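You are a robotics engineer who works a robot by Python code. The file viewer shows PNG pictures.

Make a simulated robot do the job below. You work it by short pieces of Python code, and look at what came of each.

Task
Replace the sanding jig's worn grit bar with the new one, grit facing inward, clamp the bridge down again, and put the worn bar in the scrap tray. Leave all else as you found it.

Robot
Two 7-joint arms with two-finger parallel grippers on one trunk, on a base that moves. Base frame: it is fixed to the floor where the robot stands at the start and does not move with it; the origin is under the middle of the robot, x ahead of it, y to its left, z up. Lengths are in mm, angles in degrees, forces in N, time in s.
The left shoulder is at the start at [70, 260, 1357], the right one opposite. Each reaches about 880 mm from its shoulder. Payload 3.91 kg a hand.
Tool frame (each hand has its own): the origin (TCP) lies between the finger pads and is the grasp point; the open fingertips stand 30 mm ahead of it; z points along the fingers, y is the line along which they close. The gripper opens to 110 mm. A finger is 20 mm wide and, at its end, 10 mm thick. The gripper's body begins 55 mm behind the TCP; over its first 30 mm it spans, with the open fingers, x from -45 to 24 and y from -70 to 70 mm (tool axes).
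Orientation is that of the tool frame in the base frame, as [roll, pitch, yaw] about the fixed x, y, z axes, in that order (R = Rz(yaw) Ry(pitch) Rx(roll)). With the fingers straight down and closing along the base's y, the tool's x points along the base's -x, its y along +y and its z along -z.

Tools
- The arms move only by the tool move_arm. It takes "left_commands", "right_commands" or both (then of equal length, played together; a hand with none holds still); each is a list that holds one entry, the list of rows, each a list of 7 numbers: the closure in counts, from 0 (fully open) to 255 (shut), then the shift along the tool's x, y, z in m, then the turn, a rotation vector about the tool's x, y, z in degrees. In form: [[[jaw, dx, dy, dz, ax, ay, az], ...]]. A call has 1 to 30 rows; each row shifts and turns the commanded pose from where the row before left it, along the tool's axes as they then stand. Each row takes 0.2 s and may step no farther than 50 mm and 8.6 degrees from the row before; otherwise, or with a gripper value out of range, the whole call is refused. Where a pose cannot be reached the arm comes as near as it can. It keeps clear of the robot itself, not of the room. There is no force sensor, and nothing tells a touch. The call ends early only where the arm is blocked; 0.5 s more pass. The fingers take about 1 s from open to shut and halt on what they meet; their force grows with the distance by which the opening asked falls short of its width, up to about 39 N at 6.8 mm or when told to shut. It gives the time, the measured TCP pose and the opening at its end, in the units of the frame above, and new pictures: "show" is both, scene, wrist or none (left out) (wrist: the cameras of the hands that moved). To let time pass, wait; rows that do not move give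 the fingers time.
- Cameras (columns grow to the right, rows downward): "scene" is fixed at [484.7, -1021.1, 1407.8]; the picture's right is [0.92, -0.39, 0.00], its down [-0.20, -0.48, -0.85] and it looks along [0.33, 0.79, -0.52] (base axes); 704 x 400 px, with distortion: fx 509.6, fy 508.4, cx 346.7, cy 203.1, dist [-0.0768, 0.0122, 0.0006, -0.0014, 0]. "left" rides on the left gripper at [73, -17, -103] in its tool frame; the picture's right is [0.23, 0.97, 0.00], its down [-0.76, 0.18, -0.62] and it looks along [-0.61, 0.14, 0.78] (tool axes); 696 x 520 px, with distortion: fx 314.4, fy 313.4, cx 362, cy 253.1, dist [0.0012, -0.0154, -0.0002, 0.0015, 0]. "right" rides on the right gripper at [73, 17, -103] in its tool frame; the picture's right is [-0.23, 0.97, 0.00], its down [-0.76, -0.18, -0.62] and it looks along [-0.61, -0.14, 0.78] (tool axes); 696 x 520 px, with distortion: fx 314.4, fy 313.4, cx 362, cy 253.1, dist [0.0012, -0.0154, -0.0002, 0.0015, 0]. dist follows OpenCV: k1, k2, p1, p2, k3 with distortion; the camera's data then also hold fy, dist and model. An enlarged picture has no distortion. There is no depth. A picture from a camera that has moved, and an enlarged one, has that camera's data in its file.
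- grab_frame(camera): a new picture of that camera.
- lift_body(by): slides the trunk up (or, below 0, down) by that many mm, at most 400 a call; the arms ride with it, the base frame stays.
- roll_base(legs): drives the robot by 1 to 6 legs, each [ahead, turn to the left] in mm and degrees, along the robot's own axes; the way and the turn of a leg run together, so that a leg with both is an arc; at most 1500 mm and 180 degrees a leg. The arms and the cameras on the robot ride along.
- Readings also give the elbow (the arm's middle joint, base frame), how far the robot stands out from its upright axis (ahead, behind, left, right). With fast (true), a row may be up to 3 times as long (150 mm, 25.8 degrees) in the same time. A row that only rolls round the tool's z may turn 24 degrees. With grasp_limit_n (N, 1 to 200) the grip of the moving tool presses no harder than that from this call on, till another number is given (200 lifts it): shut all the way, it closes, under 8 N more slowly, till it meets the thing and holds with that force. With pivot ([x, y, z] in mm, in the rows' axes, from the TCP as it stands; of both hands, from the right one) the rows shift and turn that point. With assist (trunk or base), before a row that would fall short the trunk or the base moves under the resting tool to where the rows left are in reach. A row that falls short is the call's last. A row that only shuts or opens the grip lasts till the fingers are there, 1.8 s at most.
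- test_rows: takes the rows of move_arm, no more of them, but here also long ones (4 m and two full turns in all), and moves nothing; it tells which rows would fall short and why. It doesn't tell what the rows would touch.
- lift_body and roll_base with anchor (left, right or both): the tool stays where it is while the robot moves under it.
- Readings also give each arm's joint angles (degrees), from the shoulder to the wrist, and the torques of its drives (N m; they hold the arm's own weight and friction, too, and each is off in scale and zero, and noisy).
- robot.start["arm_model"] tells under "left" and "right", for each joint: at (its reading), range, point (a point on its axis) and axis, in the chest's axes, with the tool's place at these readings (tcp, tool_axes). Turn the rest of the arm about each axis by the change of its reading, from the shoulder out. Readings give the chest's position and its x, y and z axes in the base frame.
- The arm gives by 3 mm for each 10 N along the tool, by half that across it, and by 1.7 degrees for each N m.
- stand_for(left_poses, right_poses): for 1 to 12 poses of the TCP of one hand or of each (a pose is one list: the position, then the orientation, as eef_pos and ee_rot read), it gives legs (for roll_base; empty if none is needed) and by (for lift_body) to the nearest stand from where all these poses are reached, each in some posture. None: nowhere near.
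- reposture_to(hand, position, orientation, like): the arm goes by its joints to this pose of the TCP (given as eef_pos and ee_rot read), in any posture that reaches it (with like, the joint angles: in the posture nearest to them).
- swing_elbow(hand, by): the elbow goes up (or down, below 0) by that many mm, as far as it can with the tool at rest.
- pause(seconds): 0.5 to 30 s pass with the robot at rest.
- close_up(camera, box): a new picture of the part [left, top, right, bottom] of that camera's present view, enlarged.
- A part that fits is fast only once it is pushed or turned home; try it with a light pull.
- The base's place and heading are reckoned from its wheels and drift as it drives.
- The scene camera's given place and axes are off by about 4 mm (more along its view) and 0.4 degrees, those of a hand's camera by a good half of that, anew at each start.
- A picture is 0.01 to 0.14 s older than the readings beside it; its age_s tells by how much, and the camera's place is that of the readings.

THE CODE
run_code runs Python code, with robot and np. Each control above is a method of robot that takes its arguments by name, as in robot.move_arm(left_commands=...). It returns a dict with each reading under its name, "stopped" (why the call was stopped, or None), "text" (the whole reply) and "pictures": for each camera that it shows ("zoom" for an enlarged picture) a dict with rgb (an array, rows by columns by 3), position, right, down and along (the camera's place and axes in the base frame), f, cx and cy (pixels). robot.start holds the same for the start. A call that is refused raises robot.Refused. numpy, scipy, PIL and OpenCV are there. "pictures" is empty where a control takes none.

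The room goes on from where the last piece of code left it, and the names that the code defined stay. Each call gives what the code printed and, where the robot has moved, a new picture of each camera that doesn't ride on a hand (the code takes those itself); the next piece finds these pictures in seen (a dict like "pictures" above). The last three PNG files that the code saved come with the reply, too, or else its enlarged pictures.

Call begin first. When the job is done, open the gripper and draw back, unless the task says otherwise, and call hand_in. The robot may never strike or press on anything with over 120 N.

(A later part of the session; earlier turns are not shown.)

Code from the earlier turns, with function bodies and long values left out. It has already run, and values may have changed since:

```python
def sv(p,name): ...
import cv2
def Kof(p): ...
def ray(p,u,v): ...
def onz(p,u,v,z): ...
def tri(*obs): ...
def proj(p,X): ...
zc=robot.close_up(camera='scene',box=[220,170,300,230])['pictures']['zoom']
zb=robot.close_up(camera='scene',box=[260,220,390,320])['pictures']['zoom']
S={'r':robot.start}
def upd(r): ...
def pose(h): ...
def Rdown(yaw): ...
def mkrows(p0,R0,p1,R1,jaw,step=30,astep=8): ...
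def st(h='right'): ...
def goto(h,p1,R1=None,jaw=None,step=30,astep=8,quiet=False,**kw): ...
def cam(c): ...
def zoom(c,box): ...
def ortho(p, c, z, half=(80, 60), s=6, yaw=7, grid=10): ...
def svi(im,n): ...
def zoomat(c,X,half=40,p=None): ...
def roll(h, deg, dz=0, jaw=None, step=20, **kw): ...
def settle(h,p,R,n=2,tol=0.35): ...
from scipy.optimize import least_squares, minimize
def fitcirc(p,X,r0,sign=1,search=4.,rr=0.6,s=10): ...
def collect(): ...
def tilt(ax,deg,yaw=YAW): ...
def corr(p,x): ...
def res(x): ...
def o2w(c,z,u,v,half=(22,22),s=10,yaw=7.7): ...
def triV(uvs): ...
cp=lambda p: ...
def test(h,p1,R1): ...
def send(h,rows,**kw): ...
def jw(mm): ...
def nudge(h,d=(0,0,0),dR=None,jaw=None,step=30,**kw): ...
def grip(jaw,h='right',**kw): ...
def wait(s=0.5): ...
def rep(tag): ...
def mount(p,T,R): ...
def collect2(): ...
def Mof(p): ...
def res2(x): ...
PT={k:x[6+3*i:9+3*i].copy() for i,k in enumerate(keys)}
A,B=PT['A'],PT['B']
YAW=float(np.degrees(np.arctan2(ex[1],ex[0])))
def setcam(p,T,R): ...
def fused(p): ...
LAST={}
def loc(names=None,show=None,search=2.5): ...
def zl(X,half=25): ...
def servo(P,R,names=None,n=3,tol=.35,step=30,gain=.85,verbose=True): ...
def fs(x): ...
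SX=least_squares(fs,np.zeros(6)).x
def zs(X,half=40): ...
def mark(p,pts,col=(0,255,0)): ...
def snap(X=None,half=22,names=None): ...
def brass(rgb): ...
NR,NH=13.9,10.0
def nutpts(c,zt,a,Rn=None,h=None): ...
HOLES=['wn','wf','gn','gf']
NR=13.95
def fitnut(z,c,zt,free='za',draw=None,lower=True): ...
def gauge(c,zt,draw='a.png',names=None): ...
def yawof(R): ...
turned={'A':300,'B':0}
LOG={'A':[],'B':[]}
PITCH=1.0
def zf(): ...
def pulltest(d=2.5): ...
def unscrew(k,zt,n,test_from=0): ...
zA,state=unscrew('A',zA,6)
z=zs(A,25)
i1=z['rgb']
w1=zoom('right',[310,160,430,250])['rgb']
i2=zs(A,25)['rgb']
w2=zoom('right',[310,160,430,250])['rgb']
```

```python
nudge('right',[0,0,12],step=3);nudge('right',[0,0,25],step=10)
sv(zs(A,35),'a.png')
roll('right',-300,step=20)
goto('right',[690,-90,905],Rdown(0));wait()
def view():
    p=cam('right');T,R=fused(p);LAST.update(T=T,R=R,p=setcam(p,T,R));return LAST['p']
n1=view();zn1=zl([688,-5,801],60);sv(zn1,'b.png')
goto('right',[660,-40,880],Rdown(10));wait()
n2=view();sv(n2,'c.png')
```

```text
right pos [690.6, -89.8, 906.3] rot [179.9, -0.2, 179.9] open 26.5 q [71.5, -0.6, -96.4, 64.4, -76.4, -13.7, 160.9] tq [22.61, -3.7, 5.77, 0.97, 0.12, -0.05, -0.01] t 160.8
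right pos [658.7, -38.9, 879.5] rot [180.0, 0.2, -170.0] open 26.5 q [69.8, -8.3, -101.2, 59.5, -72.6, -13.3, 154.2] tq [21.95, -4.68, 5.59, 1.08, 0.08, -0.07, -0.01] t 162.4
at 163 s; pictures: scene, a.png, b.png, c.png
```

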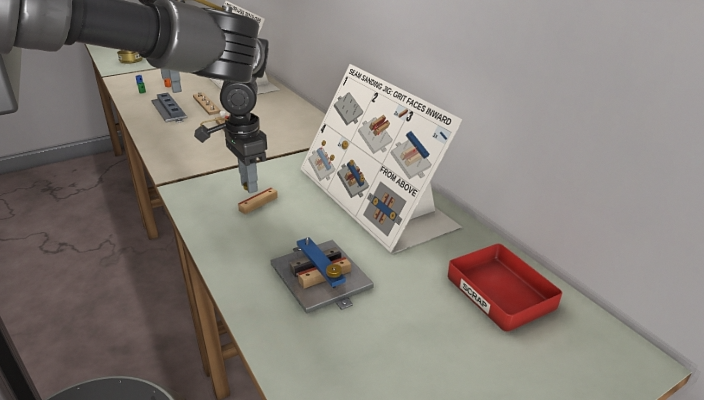

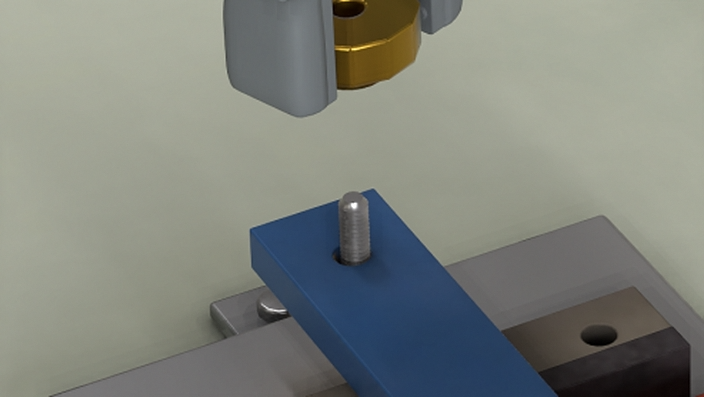

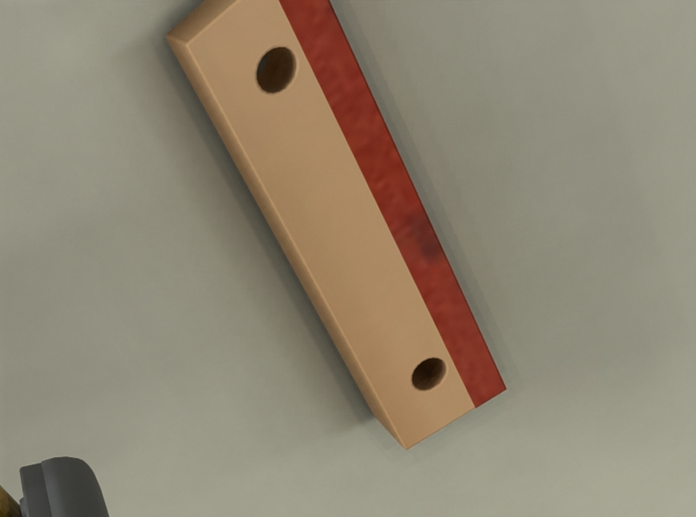

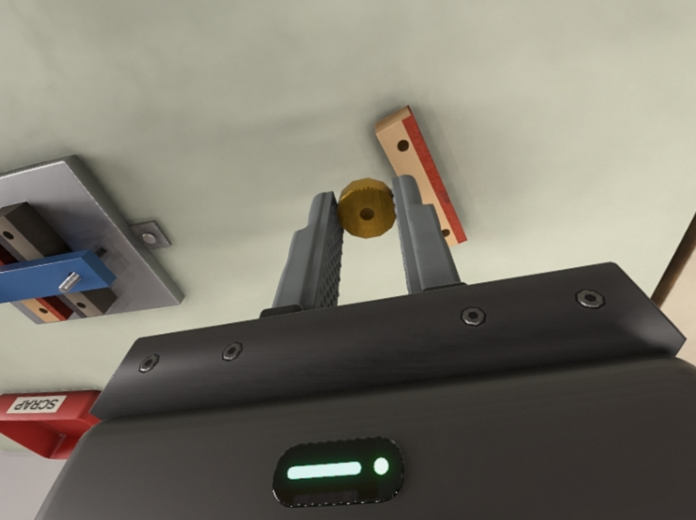

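```python
h1,e1=tri((zn1,276,70),(n2,403,145.5));h2,e2=tri((zn1,429,373),(n2,446,233));print(h1,e1,h2,e2,np.linalg.norm(h1-h2))
HS=np.linalg.norm(PT['wf']-PT['wn'])
for zz in (798,800,802):
    a=fitcirc(zn1,onz(zn1,276,70,zz),3.55,1,search=2,rr=.2);b=fitcirc(zn1,onz(zn1,429,373,zz),3.55,1,search=2,rr=.2)
    print(zz,a[0],b[0],a[1],b[1],np.linalg.norm(a[0]-b[0]),HS)
# bar height: good bar's top vs bottom corner
print('good bar corner top/bottom (scene):')
zb2=corr(zb,SX);top=onz(zb2,267,237,811.75)
for zz in (787,789,791):print(zz,proj(zb2,[top[0],top[1],zz]),'obs (271,268)')
pc=onz(zb2,280,351,789.3)
for zz in (777,779,781):print(zz,proj(zb2,[pc[0],pc[1],zz]),'obs (281,368)')
def intool(p):  # camera of picture p expressed with tool at origin pointing down (z up)
    return setcam(p,np.zeros(3),Rdown(0))
def nutinhand(draw='a.png'):
    z=intool(zoom('right',[310,160,430,250]));return z,fitnut(z,[0,0],-19.3,'zay',draw=draw)
z,d=nutinhand();print(d,proj(z,[0,0,d['z']]))
```

```text
[651.41 -16.49 798.01] [0.02, 0.02] [717.01  15.44 798.05] [0.39, 0.39] 72.95644449014927
798 [651.33 -16.61 798.  ] [716.9   14.92 798.  ] 3.5177750757534767 3.5156084901494964 72.74899961738299 72.28272465443857
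800 [651.02 -17.15 800.  ] [715.96  14.09 800.  ] 3.4870475684943627 3.4796352181506167 72.06747286401188 72.28272465443857
802 [650.7  -17.68 802.  ] [715.02  13.25 802.  ] 3.4559847699154105 3.445947604879683 71.37405343847907 72.28272465443857
good bar corner top/bottom (scene):
787 [[269.33 278.1 ]] obs (271,268)
789 [[269.14 274.83]] obs (271,268)
791 [[268.96 271.55]] obs (271,268)
777 [[281.13 371.51]] obs (281,368)
779 [[280.96 368.2 ]] obs (281,368)
781 [[280.78 364.89]] obs (281,368)
{'z': -18.84, 'a': 14.84, 'x': 0.0, 'y': 0.01, 'R': 13.95, 'h': 10.0, 'med': 0.37} [[331.02 308.95]]
at 163 s; pictures: a.png
```

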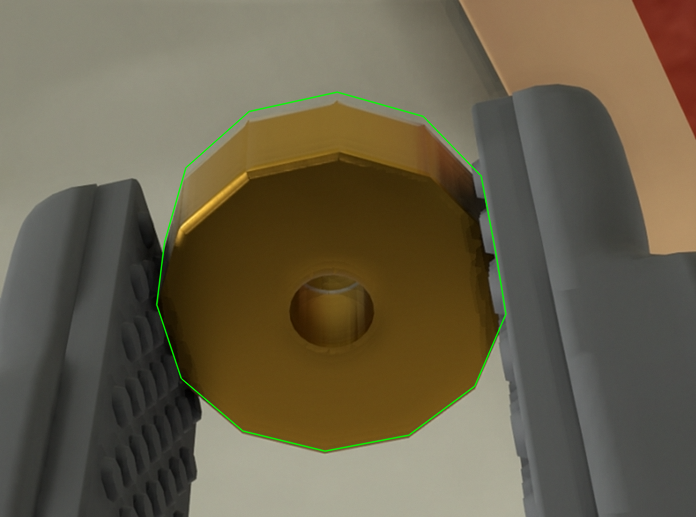

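```python
zc2=corr(zc,SX);top=onz(zc2,248,244,799.3);print([(zz,proj(zc2,[top[0],top[1],zz])[0]) for zz in (778,780,782)],'obs 253,292')
def gotoacc(P,R,n=2,tol=.7,**kw):
    goto('right',P,R,quiet=True,**kw)
    for i in range(n):
        wait();T,Rt=fused(cam('right'));e=np.array(P)-T;dR=R*Rt.inv()
        if np.linalg.norm(e)<tol and np.degrees(dR.magnitude())<.3:break
        nudge('right',e*.8,dR**.8)
    T,Rt=fused(cam('right'));print('at',T,(Rt*R.inv()).as_rotvec(degrees=True));return T,Rt
NA=np.array([650,-150.])
goto('right',[*NA,870],Rdown(0))
T,R=gotoacc([*NA,820],Rdown(0),step=15)
z0=T[2]
for i in range(5):
    nudge('right',[0,0,-1.6]);wait();print(z0-1.6*(i+1),zf(),S['r']['right_joint torques'],nutinhand()[1]['z'])
sv(zs([*NA,790],30),'b.png')
```

```text
[(778, array([254.4 , 295.82])), (780, array([253.81, 291.  ])), (782, array([253.22, 286.18]))] obs 253,292
right pos [649.6, -150.1, 871.6] rot [179.9, 0.1, -179.8] open 26.5 q [67.0, 9.7, -98.5, 80.5, -73.6, -20.4, 165.6] tq [22.18, -3.49, 5.58, 1.16, 0.0, 0.0, -0.04] t 164.2
at [ 649.24 -150.4   819.48] [0.04 0.2  0.15]
817.8755066734875 818.1565646198251 [21.55, -2.37, 5.38, 1.97, -0.03, -0.08, 0.07] -18.84
816.2755066734875 817.5969653430841 [21.24, -2.91, 4.71, 2.11, 0.05, 0.01, 0.05] -18.85
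814.6755066734876 814.4603267352845 [20.75, -3.46, 4.94, 1.88, 0.07, 0.04, -0.05] -18.84
813.0755066734876 813.0753812788118 [20.56, -2.56, 5.21, 1.96, 0.09, 0.1, 0.0] -18.85
811.4755066734875 813.0460174803752 [19.06, -2.28, 4.52, 1.13, 0.43, -0.04, -0.02] -18.84
at 173 s; pictures: scene, a.png, b.png
```

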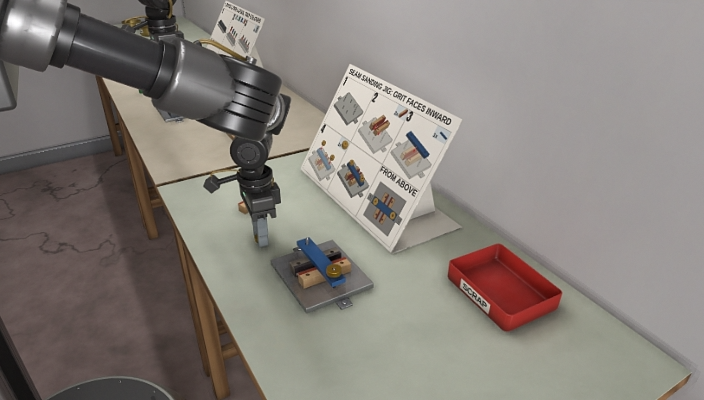

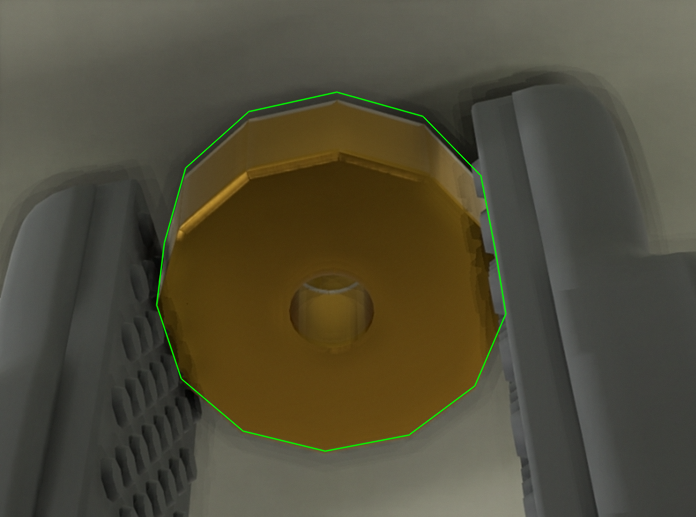

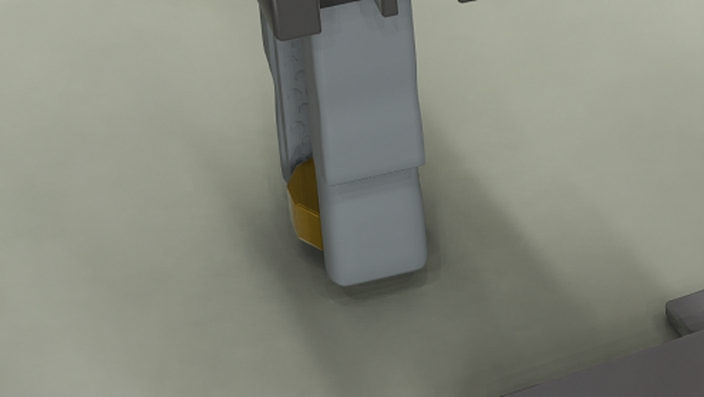

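```python
ZT=779.5
nudge('right',[0,0,.8]);grip(jw(42));wait();NA_T=fused(cam('right'));print(NA_T[0],nutinhand()[1])
nudge('right',[0,0,70],step=20);sv(zs([*NA,790],30),'b.png')
goto('right',[B[0],B[1],878],Rdown(0))
servo([B[0],B[1],875],Rdown(0),names=HOLES+['A','B'],n=2)
nudge('right',[0,0,-20],step=10)
servo([B[0],B[1],855],Rdown(0),names=HOLES+['A','B'],n=2,tol=.5);print(LAST['used'])
print(gauge(B,835.8));sv(cam('right'),'c.png')
```

```text
[ 651.65 -149.63  812.7 ] {'z': -17.86, 'a': 14.59, 'x': 0.0, 'y': -0.22, 'R': 13.95, 'h': 10.0, 'med': 0.31}
right pos [735.9, -356.5, 877.8] rot [179.9, -0.2, -179.9] open 42.2 q [70.7, 32.7, -99.3, 76.6, -67.0, -11.0, 139.1] tq [22.09, 0.27, 5.73, 1.11, -0.01, -0.19, 0.0] t 177.8
  err [-0.88  0.49 -2.56] [-0.07 -0.11 -0.16] feat 3
  err [ 0.16 -0.52 -0.62] [0.22 0.29 0.33] feat 3
Traceback (most recent call last):
  File "code32", line 5, in <module>
    servo([B[0],B[1],875],Rdown(0),names=HOLES+['A','B'],n=2)
    ~~~~~^^^^^^^^^^^^^^^^^^^^^^^^^^^^^^^^^^^^^^^^^^^^^^^^^^^^
  File "code21", line 34, in servo
    wait();T,Rt,m=loc(names);e=np.array(P)-T;dR=R*Rt.inv()
                  ~~~^^^^^^^
  File "code21", line 17, in loc
    z=setcam(zoomat('right',X,20,p),T,R);P,r,sc,im=fitcirc(z,X,r0,sg,search=search,rr=.2)
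                                                   ~~~~~~~^^^^^^^^^^^^^^^^^^^^^^^^^^^^^^^
  File "code12", line 20, in fitcirc
    cv2.circle(im,(int(cx*16),int(cy*16)),int(r*16),(0,255,0),1,cv2.LINE_AA,4)
    ~~~~~~~~~~^^^^^^^^^^^^^^^^^^^^^^^^^^^^^^^^^^^^^^^^^^^^^^^^^^^^^^^^^^^^^^^^
cv2.error: OpenCV(4.12.0) /io/opencv/modules/imgproc/src/drawing.cpp:1912: error: (-215:Assertion failed) radius >= 0 && thickness <= MAX_THICKNESS && 0 <= shift && shift <= XY_SHIFT in function 'circle'
at 180 s; pictures: scene, a.png, b.png
```

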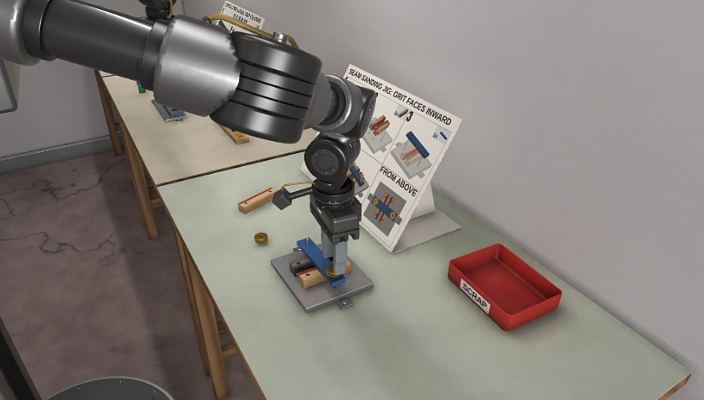

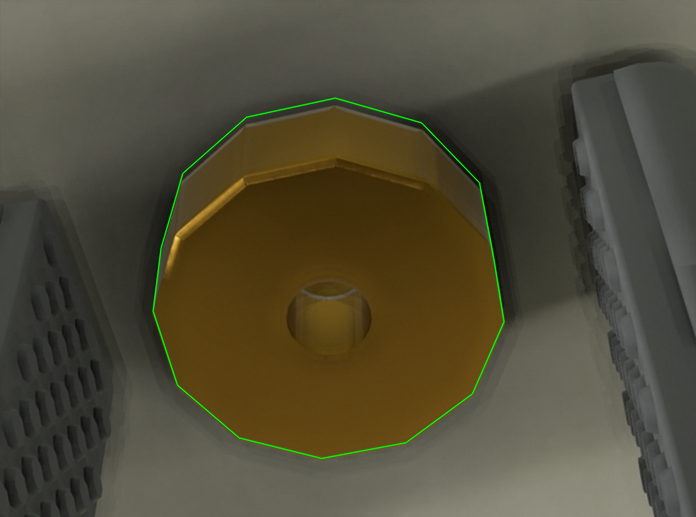

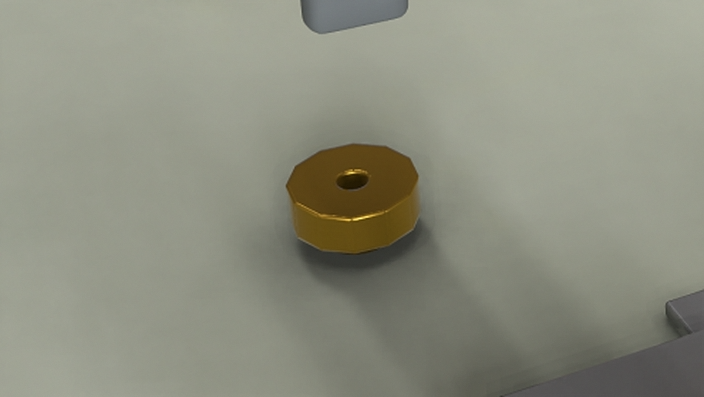

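```python
_fitcirc=fitcirc
def fitcirc(p,X,r0,sign=1,**kw):
    try: return _fitcirc(p,X,r0,sign,**kw)
    except cv2.error: return np.array(X),0,0,np.zeros((150,150,3),'u1')
ALL=HOLES+['A','B']
T,R,m=loc(ALL,show='b.png');print(T-[B[0],B[1],875],LAST['used'])
nudge('right',[0,0,-20],step=10)
servo([B[0],B[1],855],Rdown(0),names=ALL,n=2,tol=.5);print(LAST['used'])
print(gauge(B,835.8,names=ALL));sv(cam('right'),'c.png')
```

```text
[0.31 0.42 0.36] ['wf', 'gn', 'B']
  err [-0.37  0.16 -0.42] [ 0.03 -0.17 -0.18] feat 3
  err [-0.4   0.06 -0.29] [ 0.08 -0.17 -0.18] feat 3
  err [ 0.38 -0.6   0.27] [0.23 0.32 0.33] feat 3
['wf', 'gn', 'B']
({'z': 835.58, 'a': 12.75, 'x': 735.03, 'y': -355.9, 'R': 13.95, 'h': 10.0, 'med': 0.28}, array([ 734.66, -355.3 ,  854.72]), Rotation.from_matrix(array([[-1.  ,  0.01,  0.01],
                            [ 0.01,  1.  , -0.  ],
                            [-0.01, -0.  , -1.  ]])), 3)
at 184 s; pictures: scene, b.png, a.png, c.png
```

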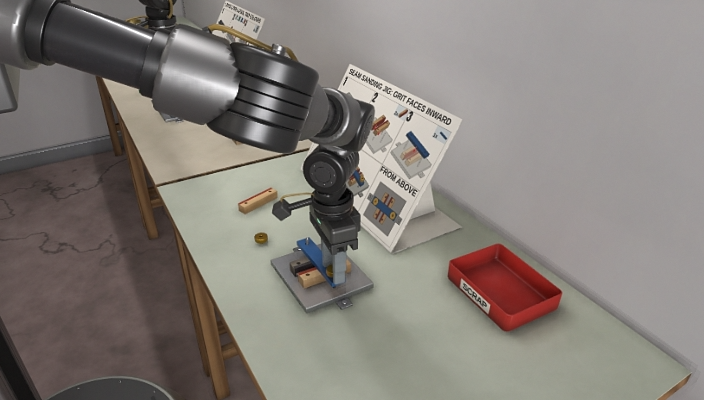

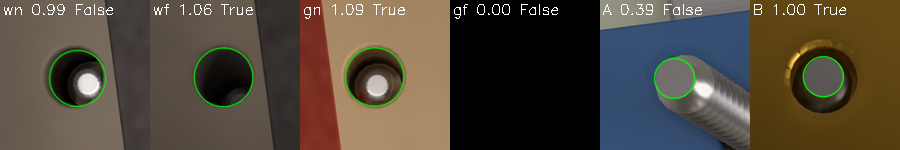

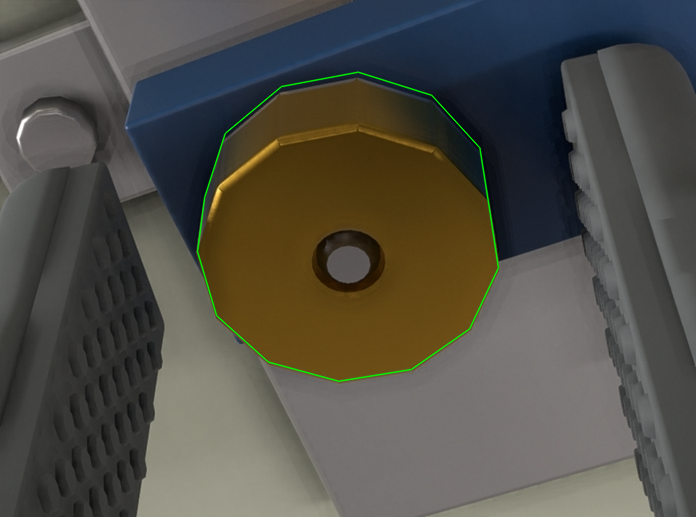

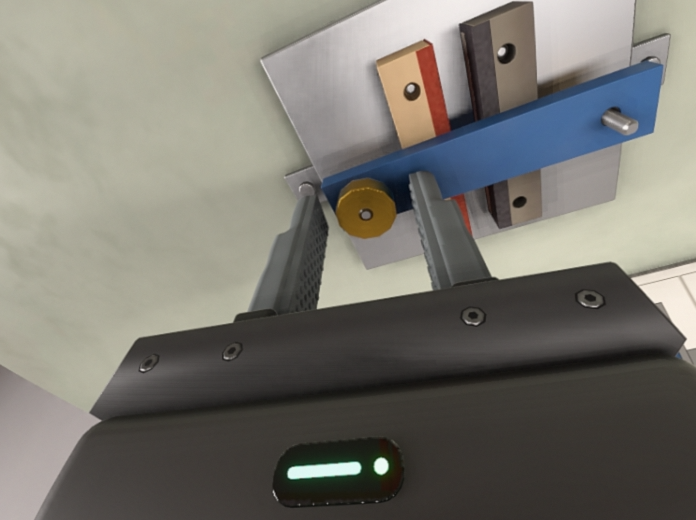

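```python
zB,state=unscrew('B',835.6,5,test_from=838.4);print(zB,state);st();sv(zs(B,25),'b.png')
```

```text
B turned 0 nut 835.51 a 12.8 med 0.31 feat 2 err [ 0.38 -0.61  0.06] yaw -0.3 open 26.3 26.3 pull 0.00 -150.8
B turned 300 nut 836.47 a 13.3 med 0.29 feat 2 err [ 0.03 -0.17  1.3 ] yaw -0.3 open 26.3 26.3 pull 0.00 -150.9
B turned 600 nut 837.23 a 13.7 med 0.36 feat 2 err [-0.   -0.18  1.14] yaw -0.2 open 26.1 26.1 pull 0.00 -150.5
B turned 900 nut 838.13 a 13.9 med 0.28 feat 2 err [0.22 0.24 0.9 ] yaw -0.4 open 26.3 26.3 pull 0.02 -150.3
B turned 1200 nut 838.89 a 14.1 med 0.31 feat 2 err [0.58 0.23 1.84] yaw -0.5 pull 2.2118597626558767 FREE?
839.7233333333334 free
right pos [736.1, -356.0, 860.9] rot [179.9, 0.3, 119.8] open 26.2 q [80.4, 27.6, -125.6, 77.8, -49.2, -0.8, -150.6] tq [23.07, -1.23, 5.95, -0.36, 0.7, -0.03, -0.06] t 234.3
at 234 s; pictures: scene, a.png, b.png
```

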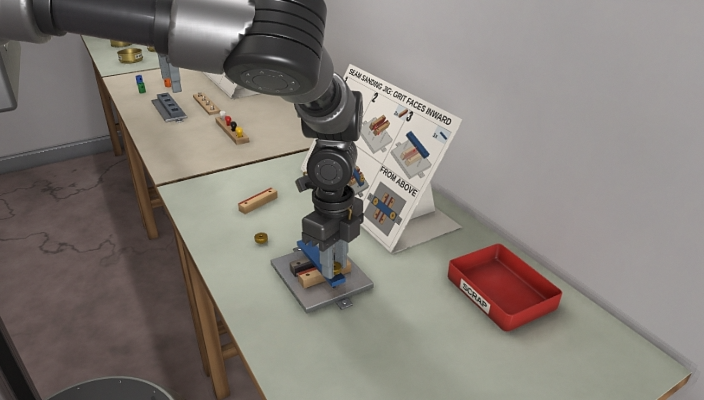

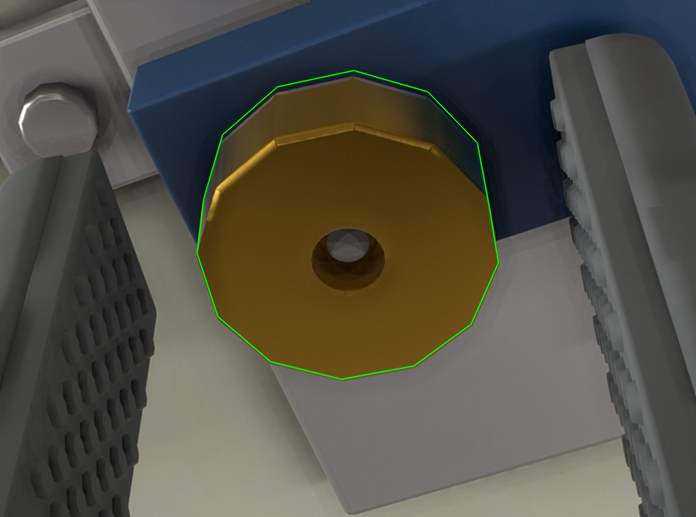

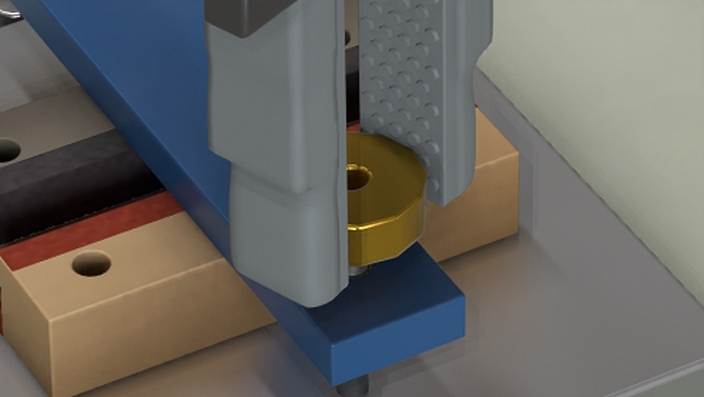

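```python
up=pulltest(3);print(up)
assert up>1.8
nudge('right',[0,0,12],step=3);nudge('right',[0,0,20],step=10)
sv(zs(B,35),'c.png')
roll('right',-300,step=20)
NB=np.array([680,-480.])
goto('right',[*NB,890],Rdown(0));wait()
d=nutinhand()[1];print(d);zt_=813.05-18.84-d['z']
T,R=gotoacc([*NB,zt_+5],Rdown(0),step=20)
z0=T[2]
for i in range(6):
    nudge('right',[0,0,-1.5]);wait();zz=zf();print(z0-1.5*(i+1),zz,S['r']['right_joint torques'])
    if z0-1.5*(i+1)<zt_-.5:break
```

```text
1.8757159291709513
right pos [679.6, -479.5, 889.5] rot [179.9, 0.2, 180.0] open 26.2 q [63.9, 52.7, -90.0, 90.5, -68.7, -15.8, 131.3] tq [18.16, 4.02, 6.21, 0.74, -0.02, -0.07, 0.07] t 242.6
{'z': -20.41, 'a': 14.85, 'x': 0.0, 'y': -0.31, 'R': 13.95, 'h': 10.0, 'med': 0.79}
at [ 680.5  -479.25  820.63] [-0.01  0.23  0.05]
819.128530277171 819.0424957082603 [18.03, 5.59, 5.15, 1.03, -0.04, -0.04, 0.08]
817.628530277171 817.0743757718602 [17.93, 5.11, 5.04, 1.0, 0.14, 0.11, -0.07]
816.128530277171 815.0940475879102 [18.72, 5.35, 5.07, 0.84, 0.0, -0.11, -0.03]
814.628530277171 814.0376469443379 [17.46, 4.77, 5.02, 1.09, -0.01, -0.11, -0.01]
813.128530277171 813.4757748664163 [17.12, 4.78, 4.7, 1.18, 0.15, 0.07, -0.01]
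at 251 s; pictures: scene, c.png, a.png
```

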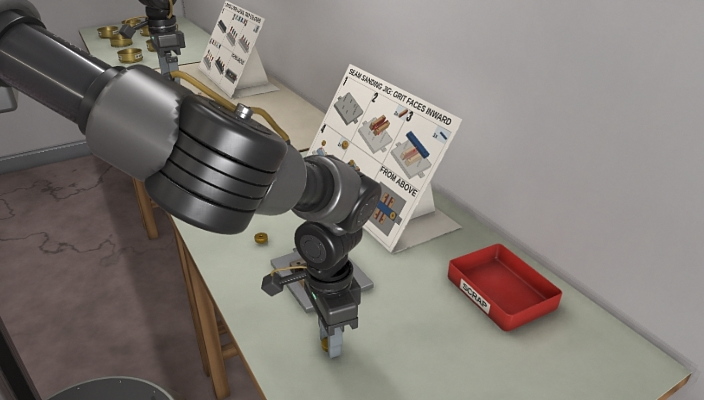

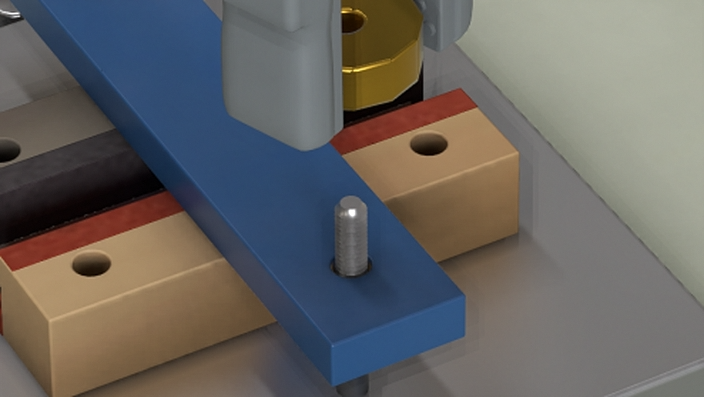

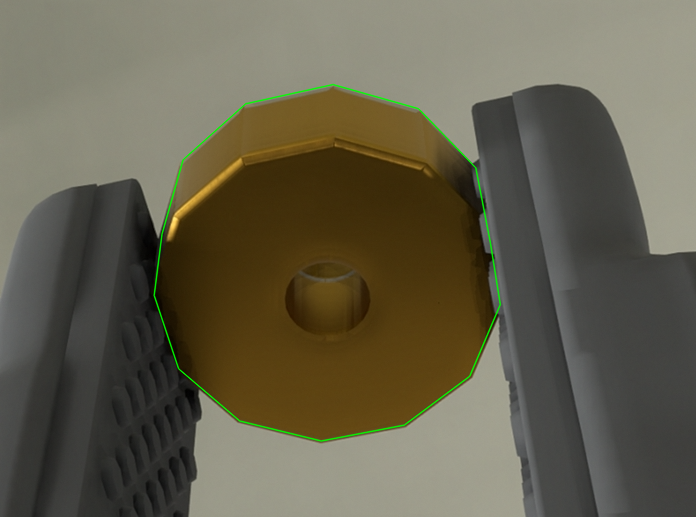

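```python
nudge('right',[0,0,-.7]);wait();print(zf())
grip(jw(42));wait();NB_T=fused(cam('right'));print(NB_T[0],nutinhand()[1])
nudge('right',[0,0,80],step=20)
CB=(A+B)/2
goto('right',[CB[0],CB[1],890],Rdown(YAW),jaw=jw(50))
roll('right',90);wait()
T,R,m=loc(ALL,show='a.png');print(T,LAST['used'],yawof(R));sv(LAST['p'],'c.png')
z=zl([CB[0],CB[1],821],75);svi(ortho(z,CB,821,half=(80,40),s=7,yaw=YAW),'b.png')
```

```text
813.4767777872919
[ 680.55 -479.05  811.69] {'z': -19.38, 'a': 15.01, 'x': 0.0, 'y': -0.29, 'R': 13.95, 'h': 10.0, 'med': 0.82}
right pos [728.5, -300.1, 890.0] rot [-179.9, -0.3, -172.3] open 50.2 q [69.7, 27.6, -94.4, 78.0, -72.7, -14.5, 137.6] tq [21.64, 1.04, 6.03, 1.12, 0.16, -0.08, 0.04] t 256.2
[ 727.24 -301.5   891.55] ['gn', 'gf', 'A'] 97.46640235345855
at 258 s; pictures: scene, a.png, c.png, b.png
```

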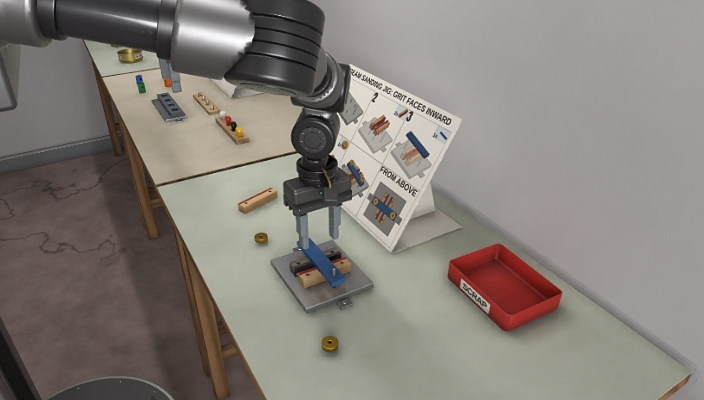

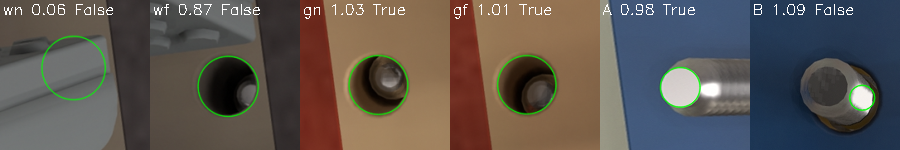

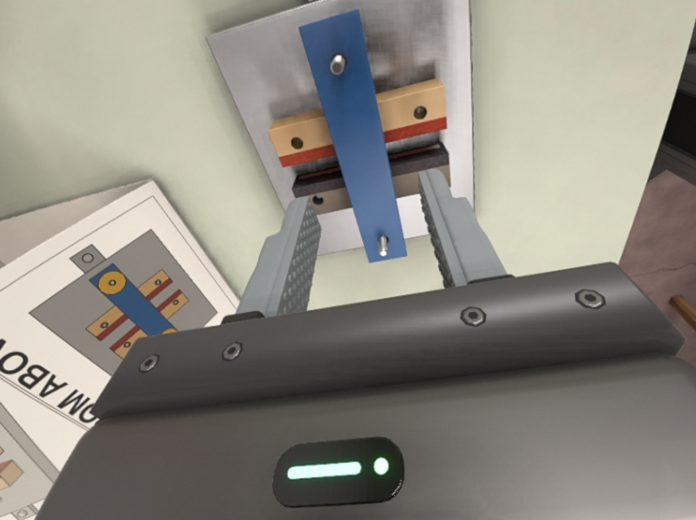

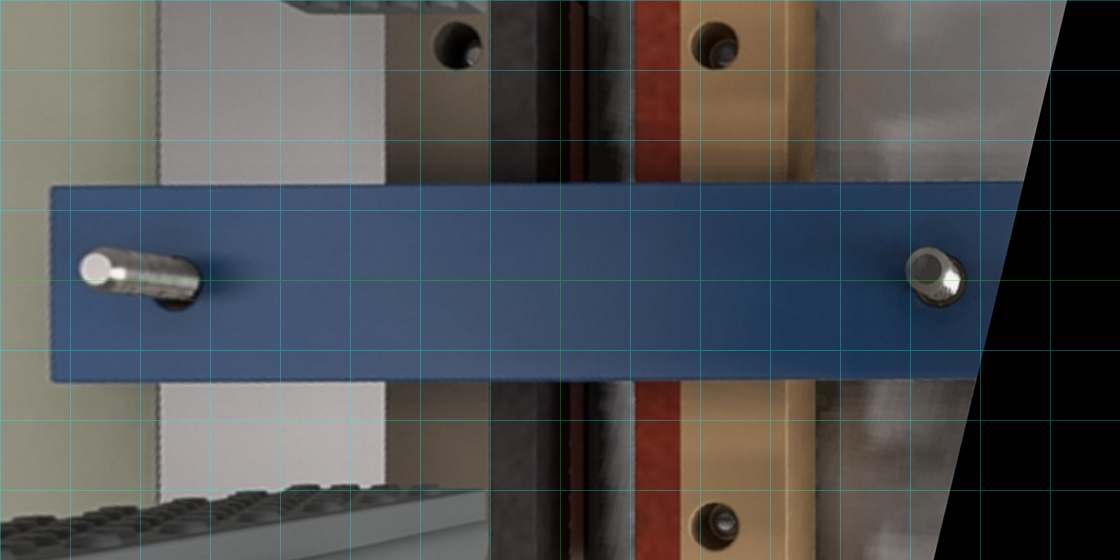

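```python
RB=Rdown(YAW+90)
grip(jw(44))
nudge('right',np.array([CB[0],CB[1],856])-T,step=15)
servo([CB[0]-.2,CB[1],855],RB,names=ALL,n=2,tol=.5)
nudge('right',[0,0,-11.5],step=5)
servo([CB[0]-.2,CB[1],843],RB,names=ALL,n=2,tol=.6);print(LAST['used'])
sv(zs([CB[0],CB[1],820],40),'a.png');sv(LAST['p'],'b.png')
```

```text
err [ 0.51  0.06 -0.81] [-0.08 -0.15 -0.01] feat 3
  err [-0.55  0.23  0.74] [-0.01 -0.13 -0.03] feat 2
  err [ 0.34 -0.34 -0.07] [0.17 0.28 0.01] feat 2
  err [-0.17 -0.48 -0.72] [ 0.16  0.33 -0.03] feat 2
  err [-0.56 -0.48 -0.58] [-0.01 -0.13  0.03] feat 2
  err [ 0.54 -0.13  0.72] [-0.01 -0.22 -0.07] feat 3
['gn', 'gf', 'B']
at 266 s; pictures: scene, a.png, b.png
```

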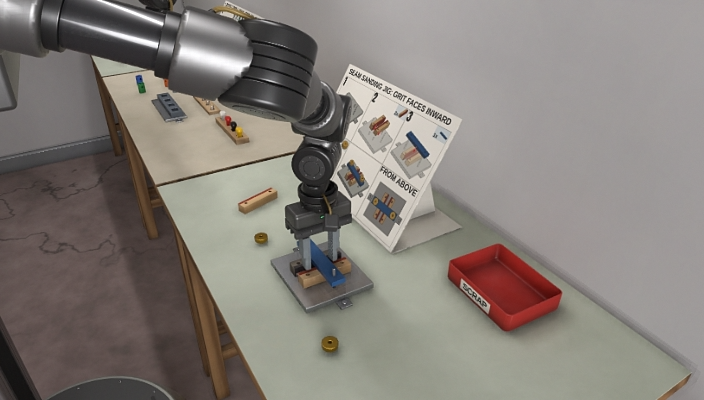

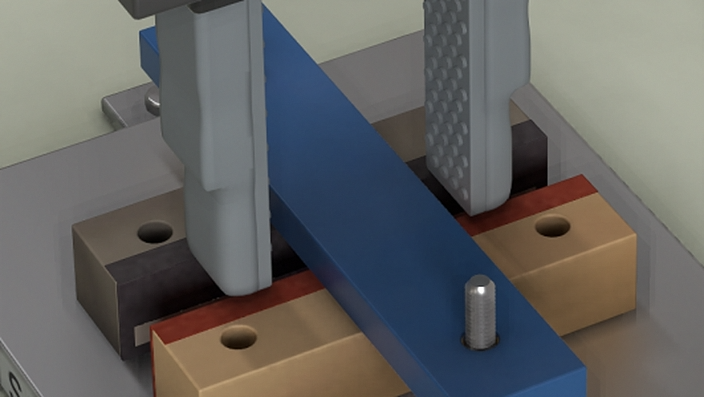

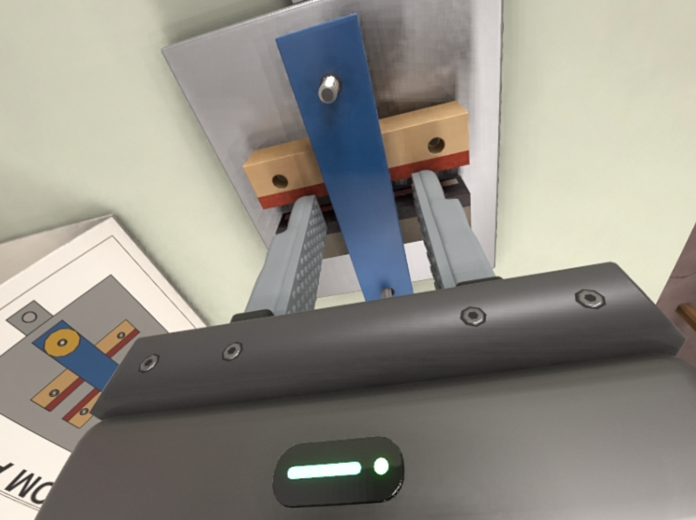

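```python
print(grip(255));wait();T,R,m=loc(ALL);BR_T=(T,R);print(T-CB,(R*RB.inv()).as_rotvec(degrees=True),m)
br0=LAST['p'];brz0=zoom('right',[270,10,430,130])
ims=[]
for i in range(4):
    nudge('right',[0,0,7],step=2);wait();T,R,m=loc(ALL);print(T-BR_T[0],m,S['r']['right_opening'],S['r']['right_joint torques'])
    ims.append(zs([CB[0],CB[1],825],55)['rgb'])
svi(np.vstack([np.hstack(ims[:2]),np.hstack(ims[2:])]),'a.png')
brz1=zoom('right',[270,10,430,130]);svi(np.hstack([brz0['rgb'],brz1['rgb']]),'b.png')
```

```text
26.9
[-0.33 -0.13  6.44] [-0.    0.2  -0.01] 1
[ 0.3  -0.2   6.09] 2 26.9 [23.11, 0.06, 5.17, 0.13, 0.0, -0.05, 0.08]
[ 0.45 -0.35 13.83] 3 26.9 [23.09, -0.4, 5.57, 0.28, 0.01, -0.07, 0.08]
[ 0.74 -0.72 20.2 ] 2 26.9 [23.22, -0.43, 5.78, 0.2, 0.09, -0.12, -0.04]
[ 0.38 -0.28 27.09] 2 26.9 [22.97, -0.35, 4.96, 0.27, 0.02, -0.07, 0.03]
at 274 s; pictures: scene, a.png, b.png
```

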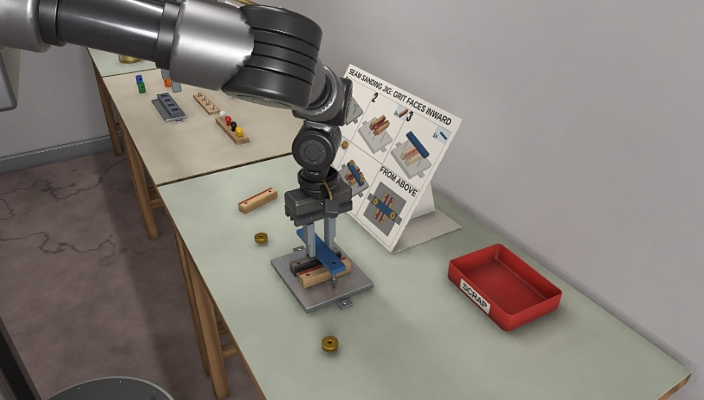

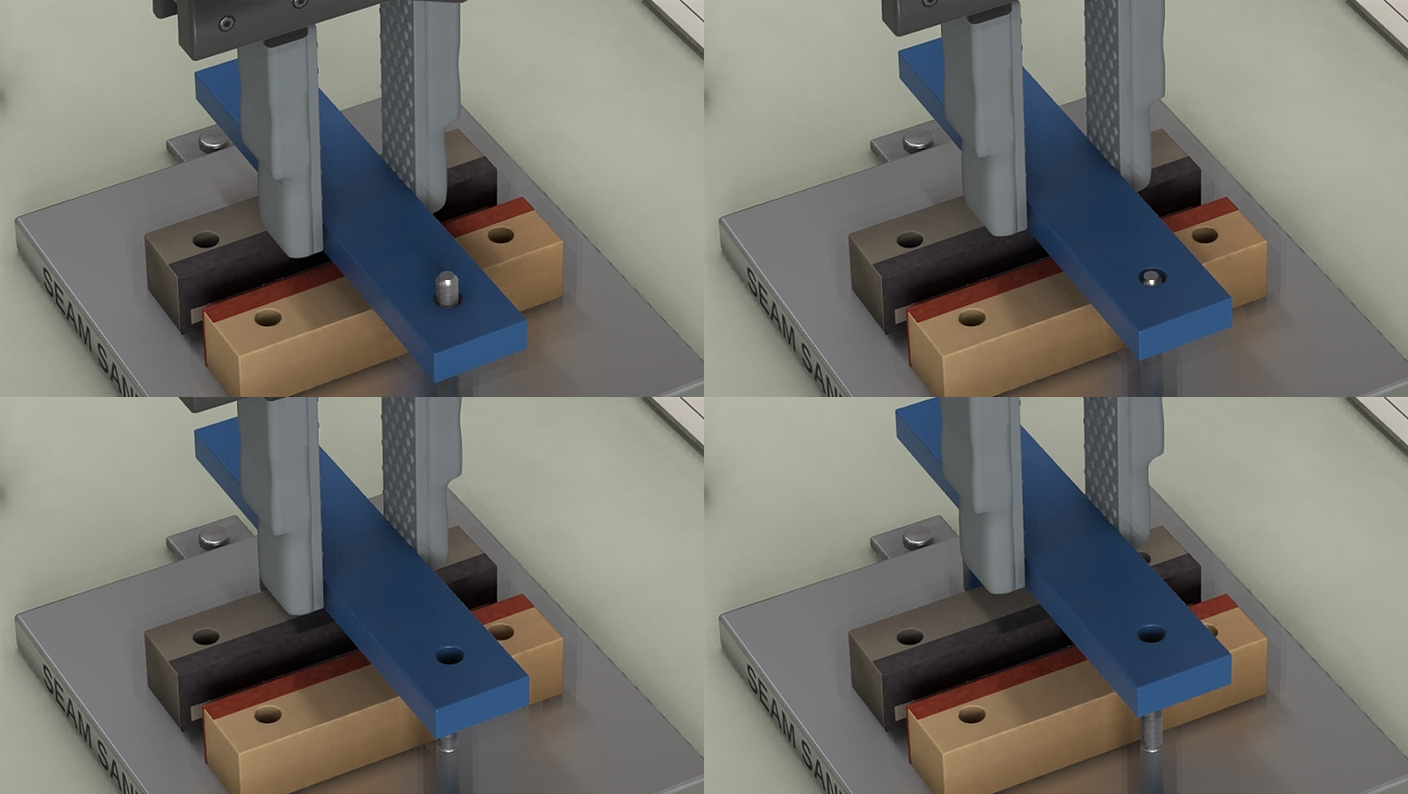

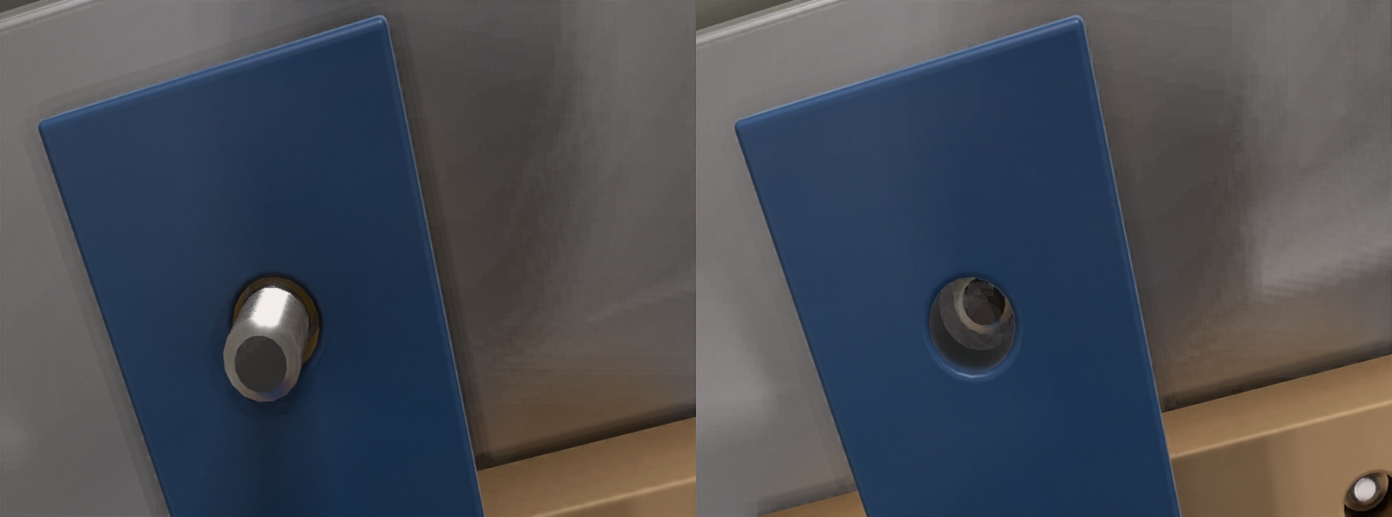

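```python
nudge('right',[0,0,20],step=10)
BP=np.array([603,-319.])
goto('right',[*BP,890],RB)
T,R=gotoacc([*BP,817],RB,step=20);z0=T[2]
for i in range(6):
    nudge('right',[0,0,-1.5]);wait();zz=zf();print(z0-1.5*(i+1),zz,S['r']['right_joint torques'])
    if z0-1.5*(i+1)<810.2:break
sv(zs([*BP,790],60),'a.png');sv(cam('right'),'b.png')
```

```text
right pos [602.6, -317.8, 888.2] rot [-179.9, 0.0, -82.6] open 26.9 q [74.1, 34.5, -111.7, 109.1, -64.6, -22.2, 71.2] tq [17.97, 0.58, 5.06, 1.98, 0.18, -0.09, 0.02] t 276.5
at [ 602.98 -318.56  816.44] [ 0.02 -0.17 -0.02]
814.9381950772054 816.5405583349973 [18.96, 0.36, 4.6, 2.13, 0.05, -0.03, 0.01]
813.4381950772054 814.1605136951126 [19.64, 1.04, 5.02, 1.72, 0.0, -0.08, 0.04]
811.9381950772054 813.6585357025597 [18.99, 1.21, 5.06, 1.94, -0.02, -0.05, 0.01]
810.4381950772054 811.3129066204915 [19.5, 1.26, 4.25, 2.46, 0.08, -0.07, 0.03]
808.9381950772054 811.5165641329895 [17.97, 0.29, 4.01, 1.57, -0.06, -0.18, 0.06]
at 285 s; pictures: scene, a.png, b.png
```

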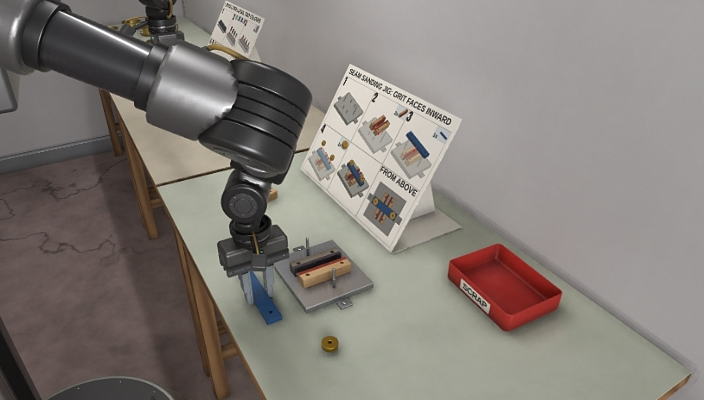

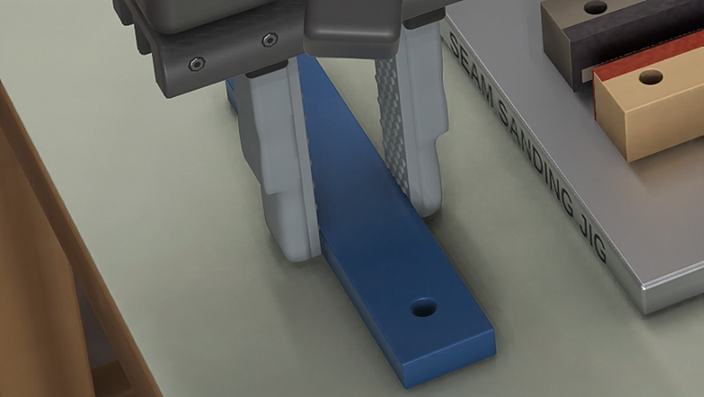

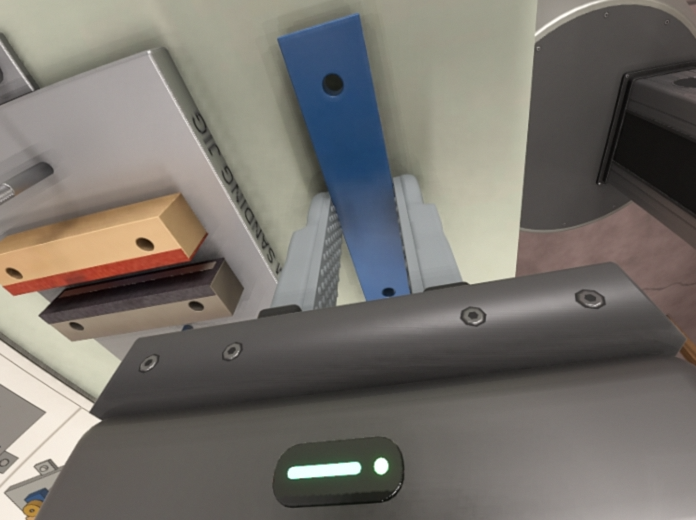

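```python
nudge('right',[0,0,1.5]);grip(jw(42));wait();BP_T=fused(cam('right'));print(BP_T[0]);bp_img=zoom('right',[270,10,430,130])
nudge('right',[0,0,75],step=20)
EX=np.array([np.cos(np.radians(YAW)),np.sin(np.radians(YAW)),0]);EY=np.array([-EX[1],EX[0],0])
WH=(PT['wn']+PT['wf'])/2;WC=WH-0.5*EY
RW=Rdown(YAW)
goto('right',[WC[0],WC[1],888],RB,quiet=True);roll('right',-90)
goto('right',[WC[0],WC[1],875],RW,jaw=jw(60));wait()
T,R,m=loc(ALL,show='a.png');print(T,LAST['used'])
z=zl([WC[0],WC[1]-15,811.75],70);svi(ortho(z,CB,811.75,half=(60,60),s=8,yaw=YAW),'b.png');sv(LAST['p'],'c.png')
```

```text
[ 603.07 -318.84  812.72]
right pos [725.1, -282.2, 874.6] rot [-179.8, 0.1, -172.5] open 60.2 q [67.3, 24.6, -93.4, 75.0, -71.9, -16.7, 137.2] tq [22.18, 1.35, 5.4, 1.68, 0.09, -0.07, 0.0] t 291.1
[ 724.86 -282.3   874.97] ['wn', 'wf', 'gn', 'gf']
at 292 s; pictures: scene, a.png, b.png, c.png
```

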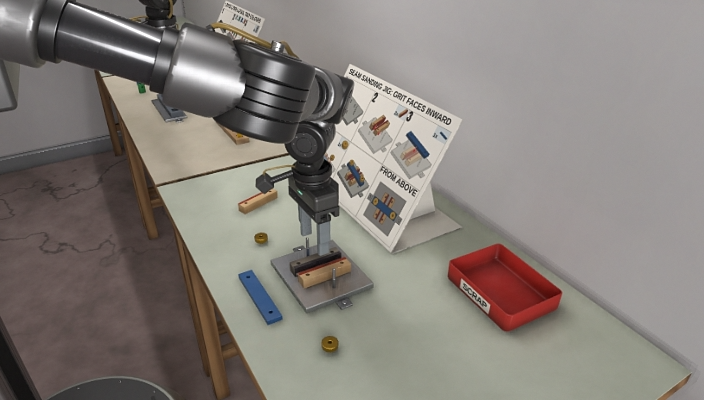

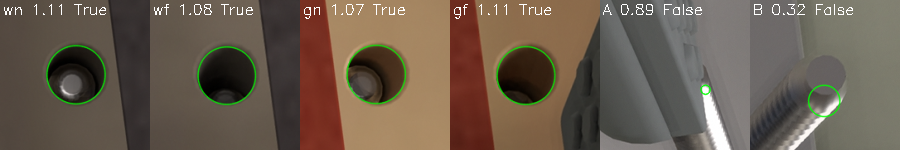

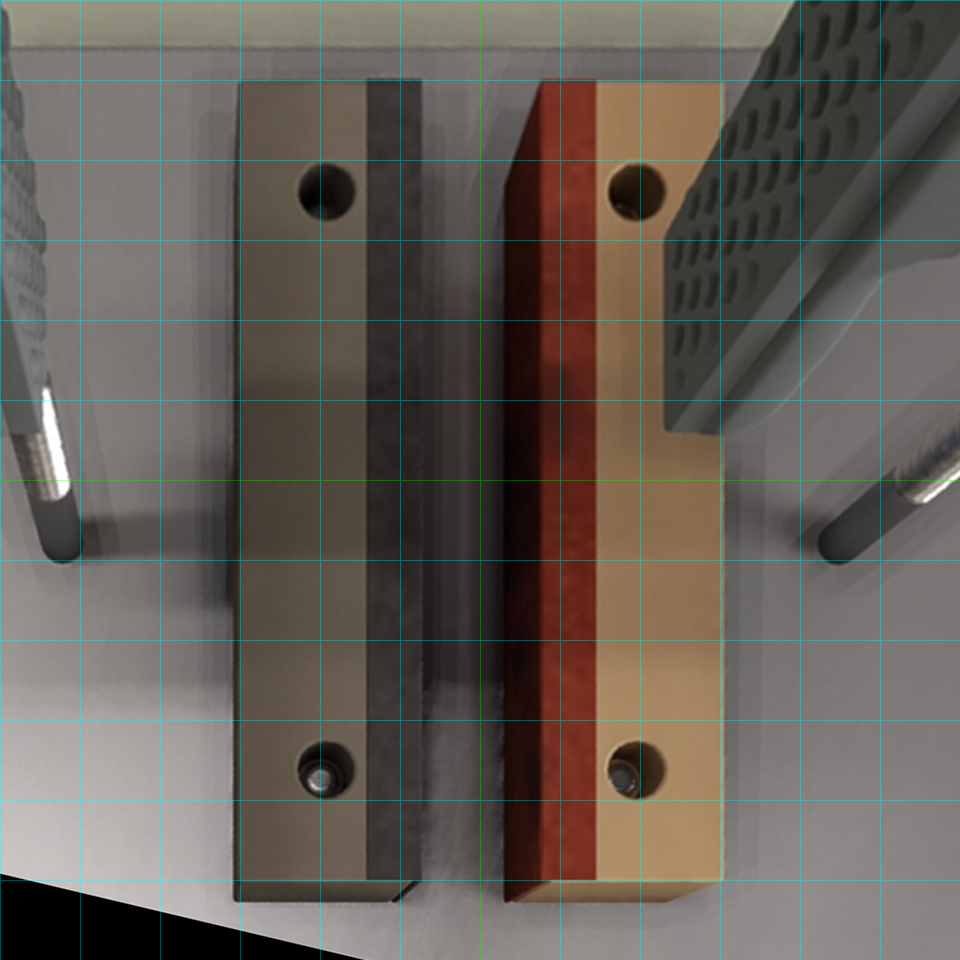

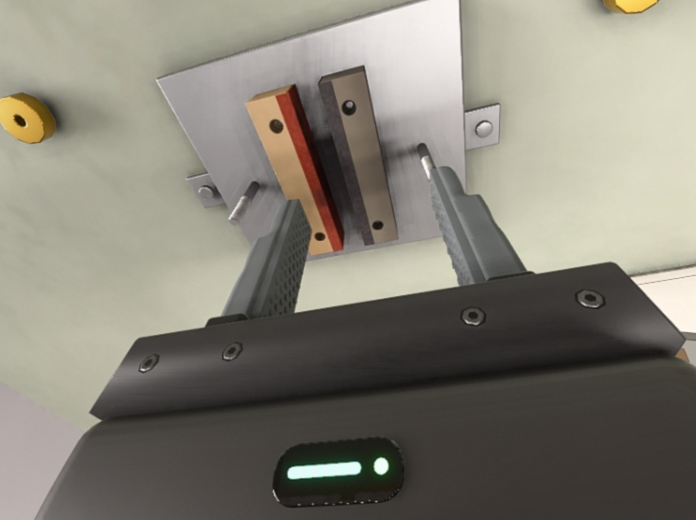

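```python
print(grip(jw(27.6)))
nudge('right',np.array([WC[0],WC[1],848])-T,step=15)
servo([WC[0],WC[1],847],RW,names=HOLES,n=2,tol=.5)
for i in range(3):
    nudge('right',[0,0,-5.7],step=3);wait();T,R,m=loc(HOLES);print(T-WC,m,S['r']['right_joint torques'],S['r']['right_opening'])
sv(zs([WC[0],WC[1],815],40),'a.png');sv(zl([WC[0],WC[1],811],45),'b.png')
```

```text
27.0
  err [-0.17 -0.47 -0.8 ] [ 0.15  0.17 -0.12] feat 3
  err [-0.22 -0.56  0.34] [ 0.18  0.16 -0.13] feat 3
  err [-0.18  0.5  -0.62] [-0.49 -0.16 -0.14] feat 3
[ 0.29 -0.44 29.81] 3 [22.46, 0.34, 5.87, 1.44, -0.06, -0.11, 0.06] 27.0
[ 0.28 -1.45 24.68] 3 [21.97, 0.25, 4.95, 1.33, 0.1, -0.13, 0.01] 27.0
[ 0.58 -1.28 19.02] 3 [22.21, 0.43, 5.1, 1.34, 0.07, -0.1, 0.02] 27.0
at 299 s; pictures: scene, a.png, b.png
```

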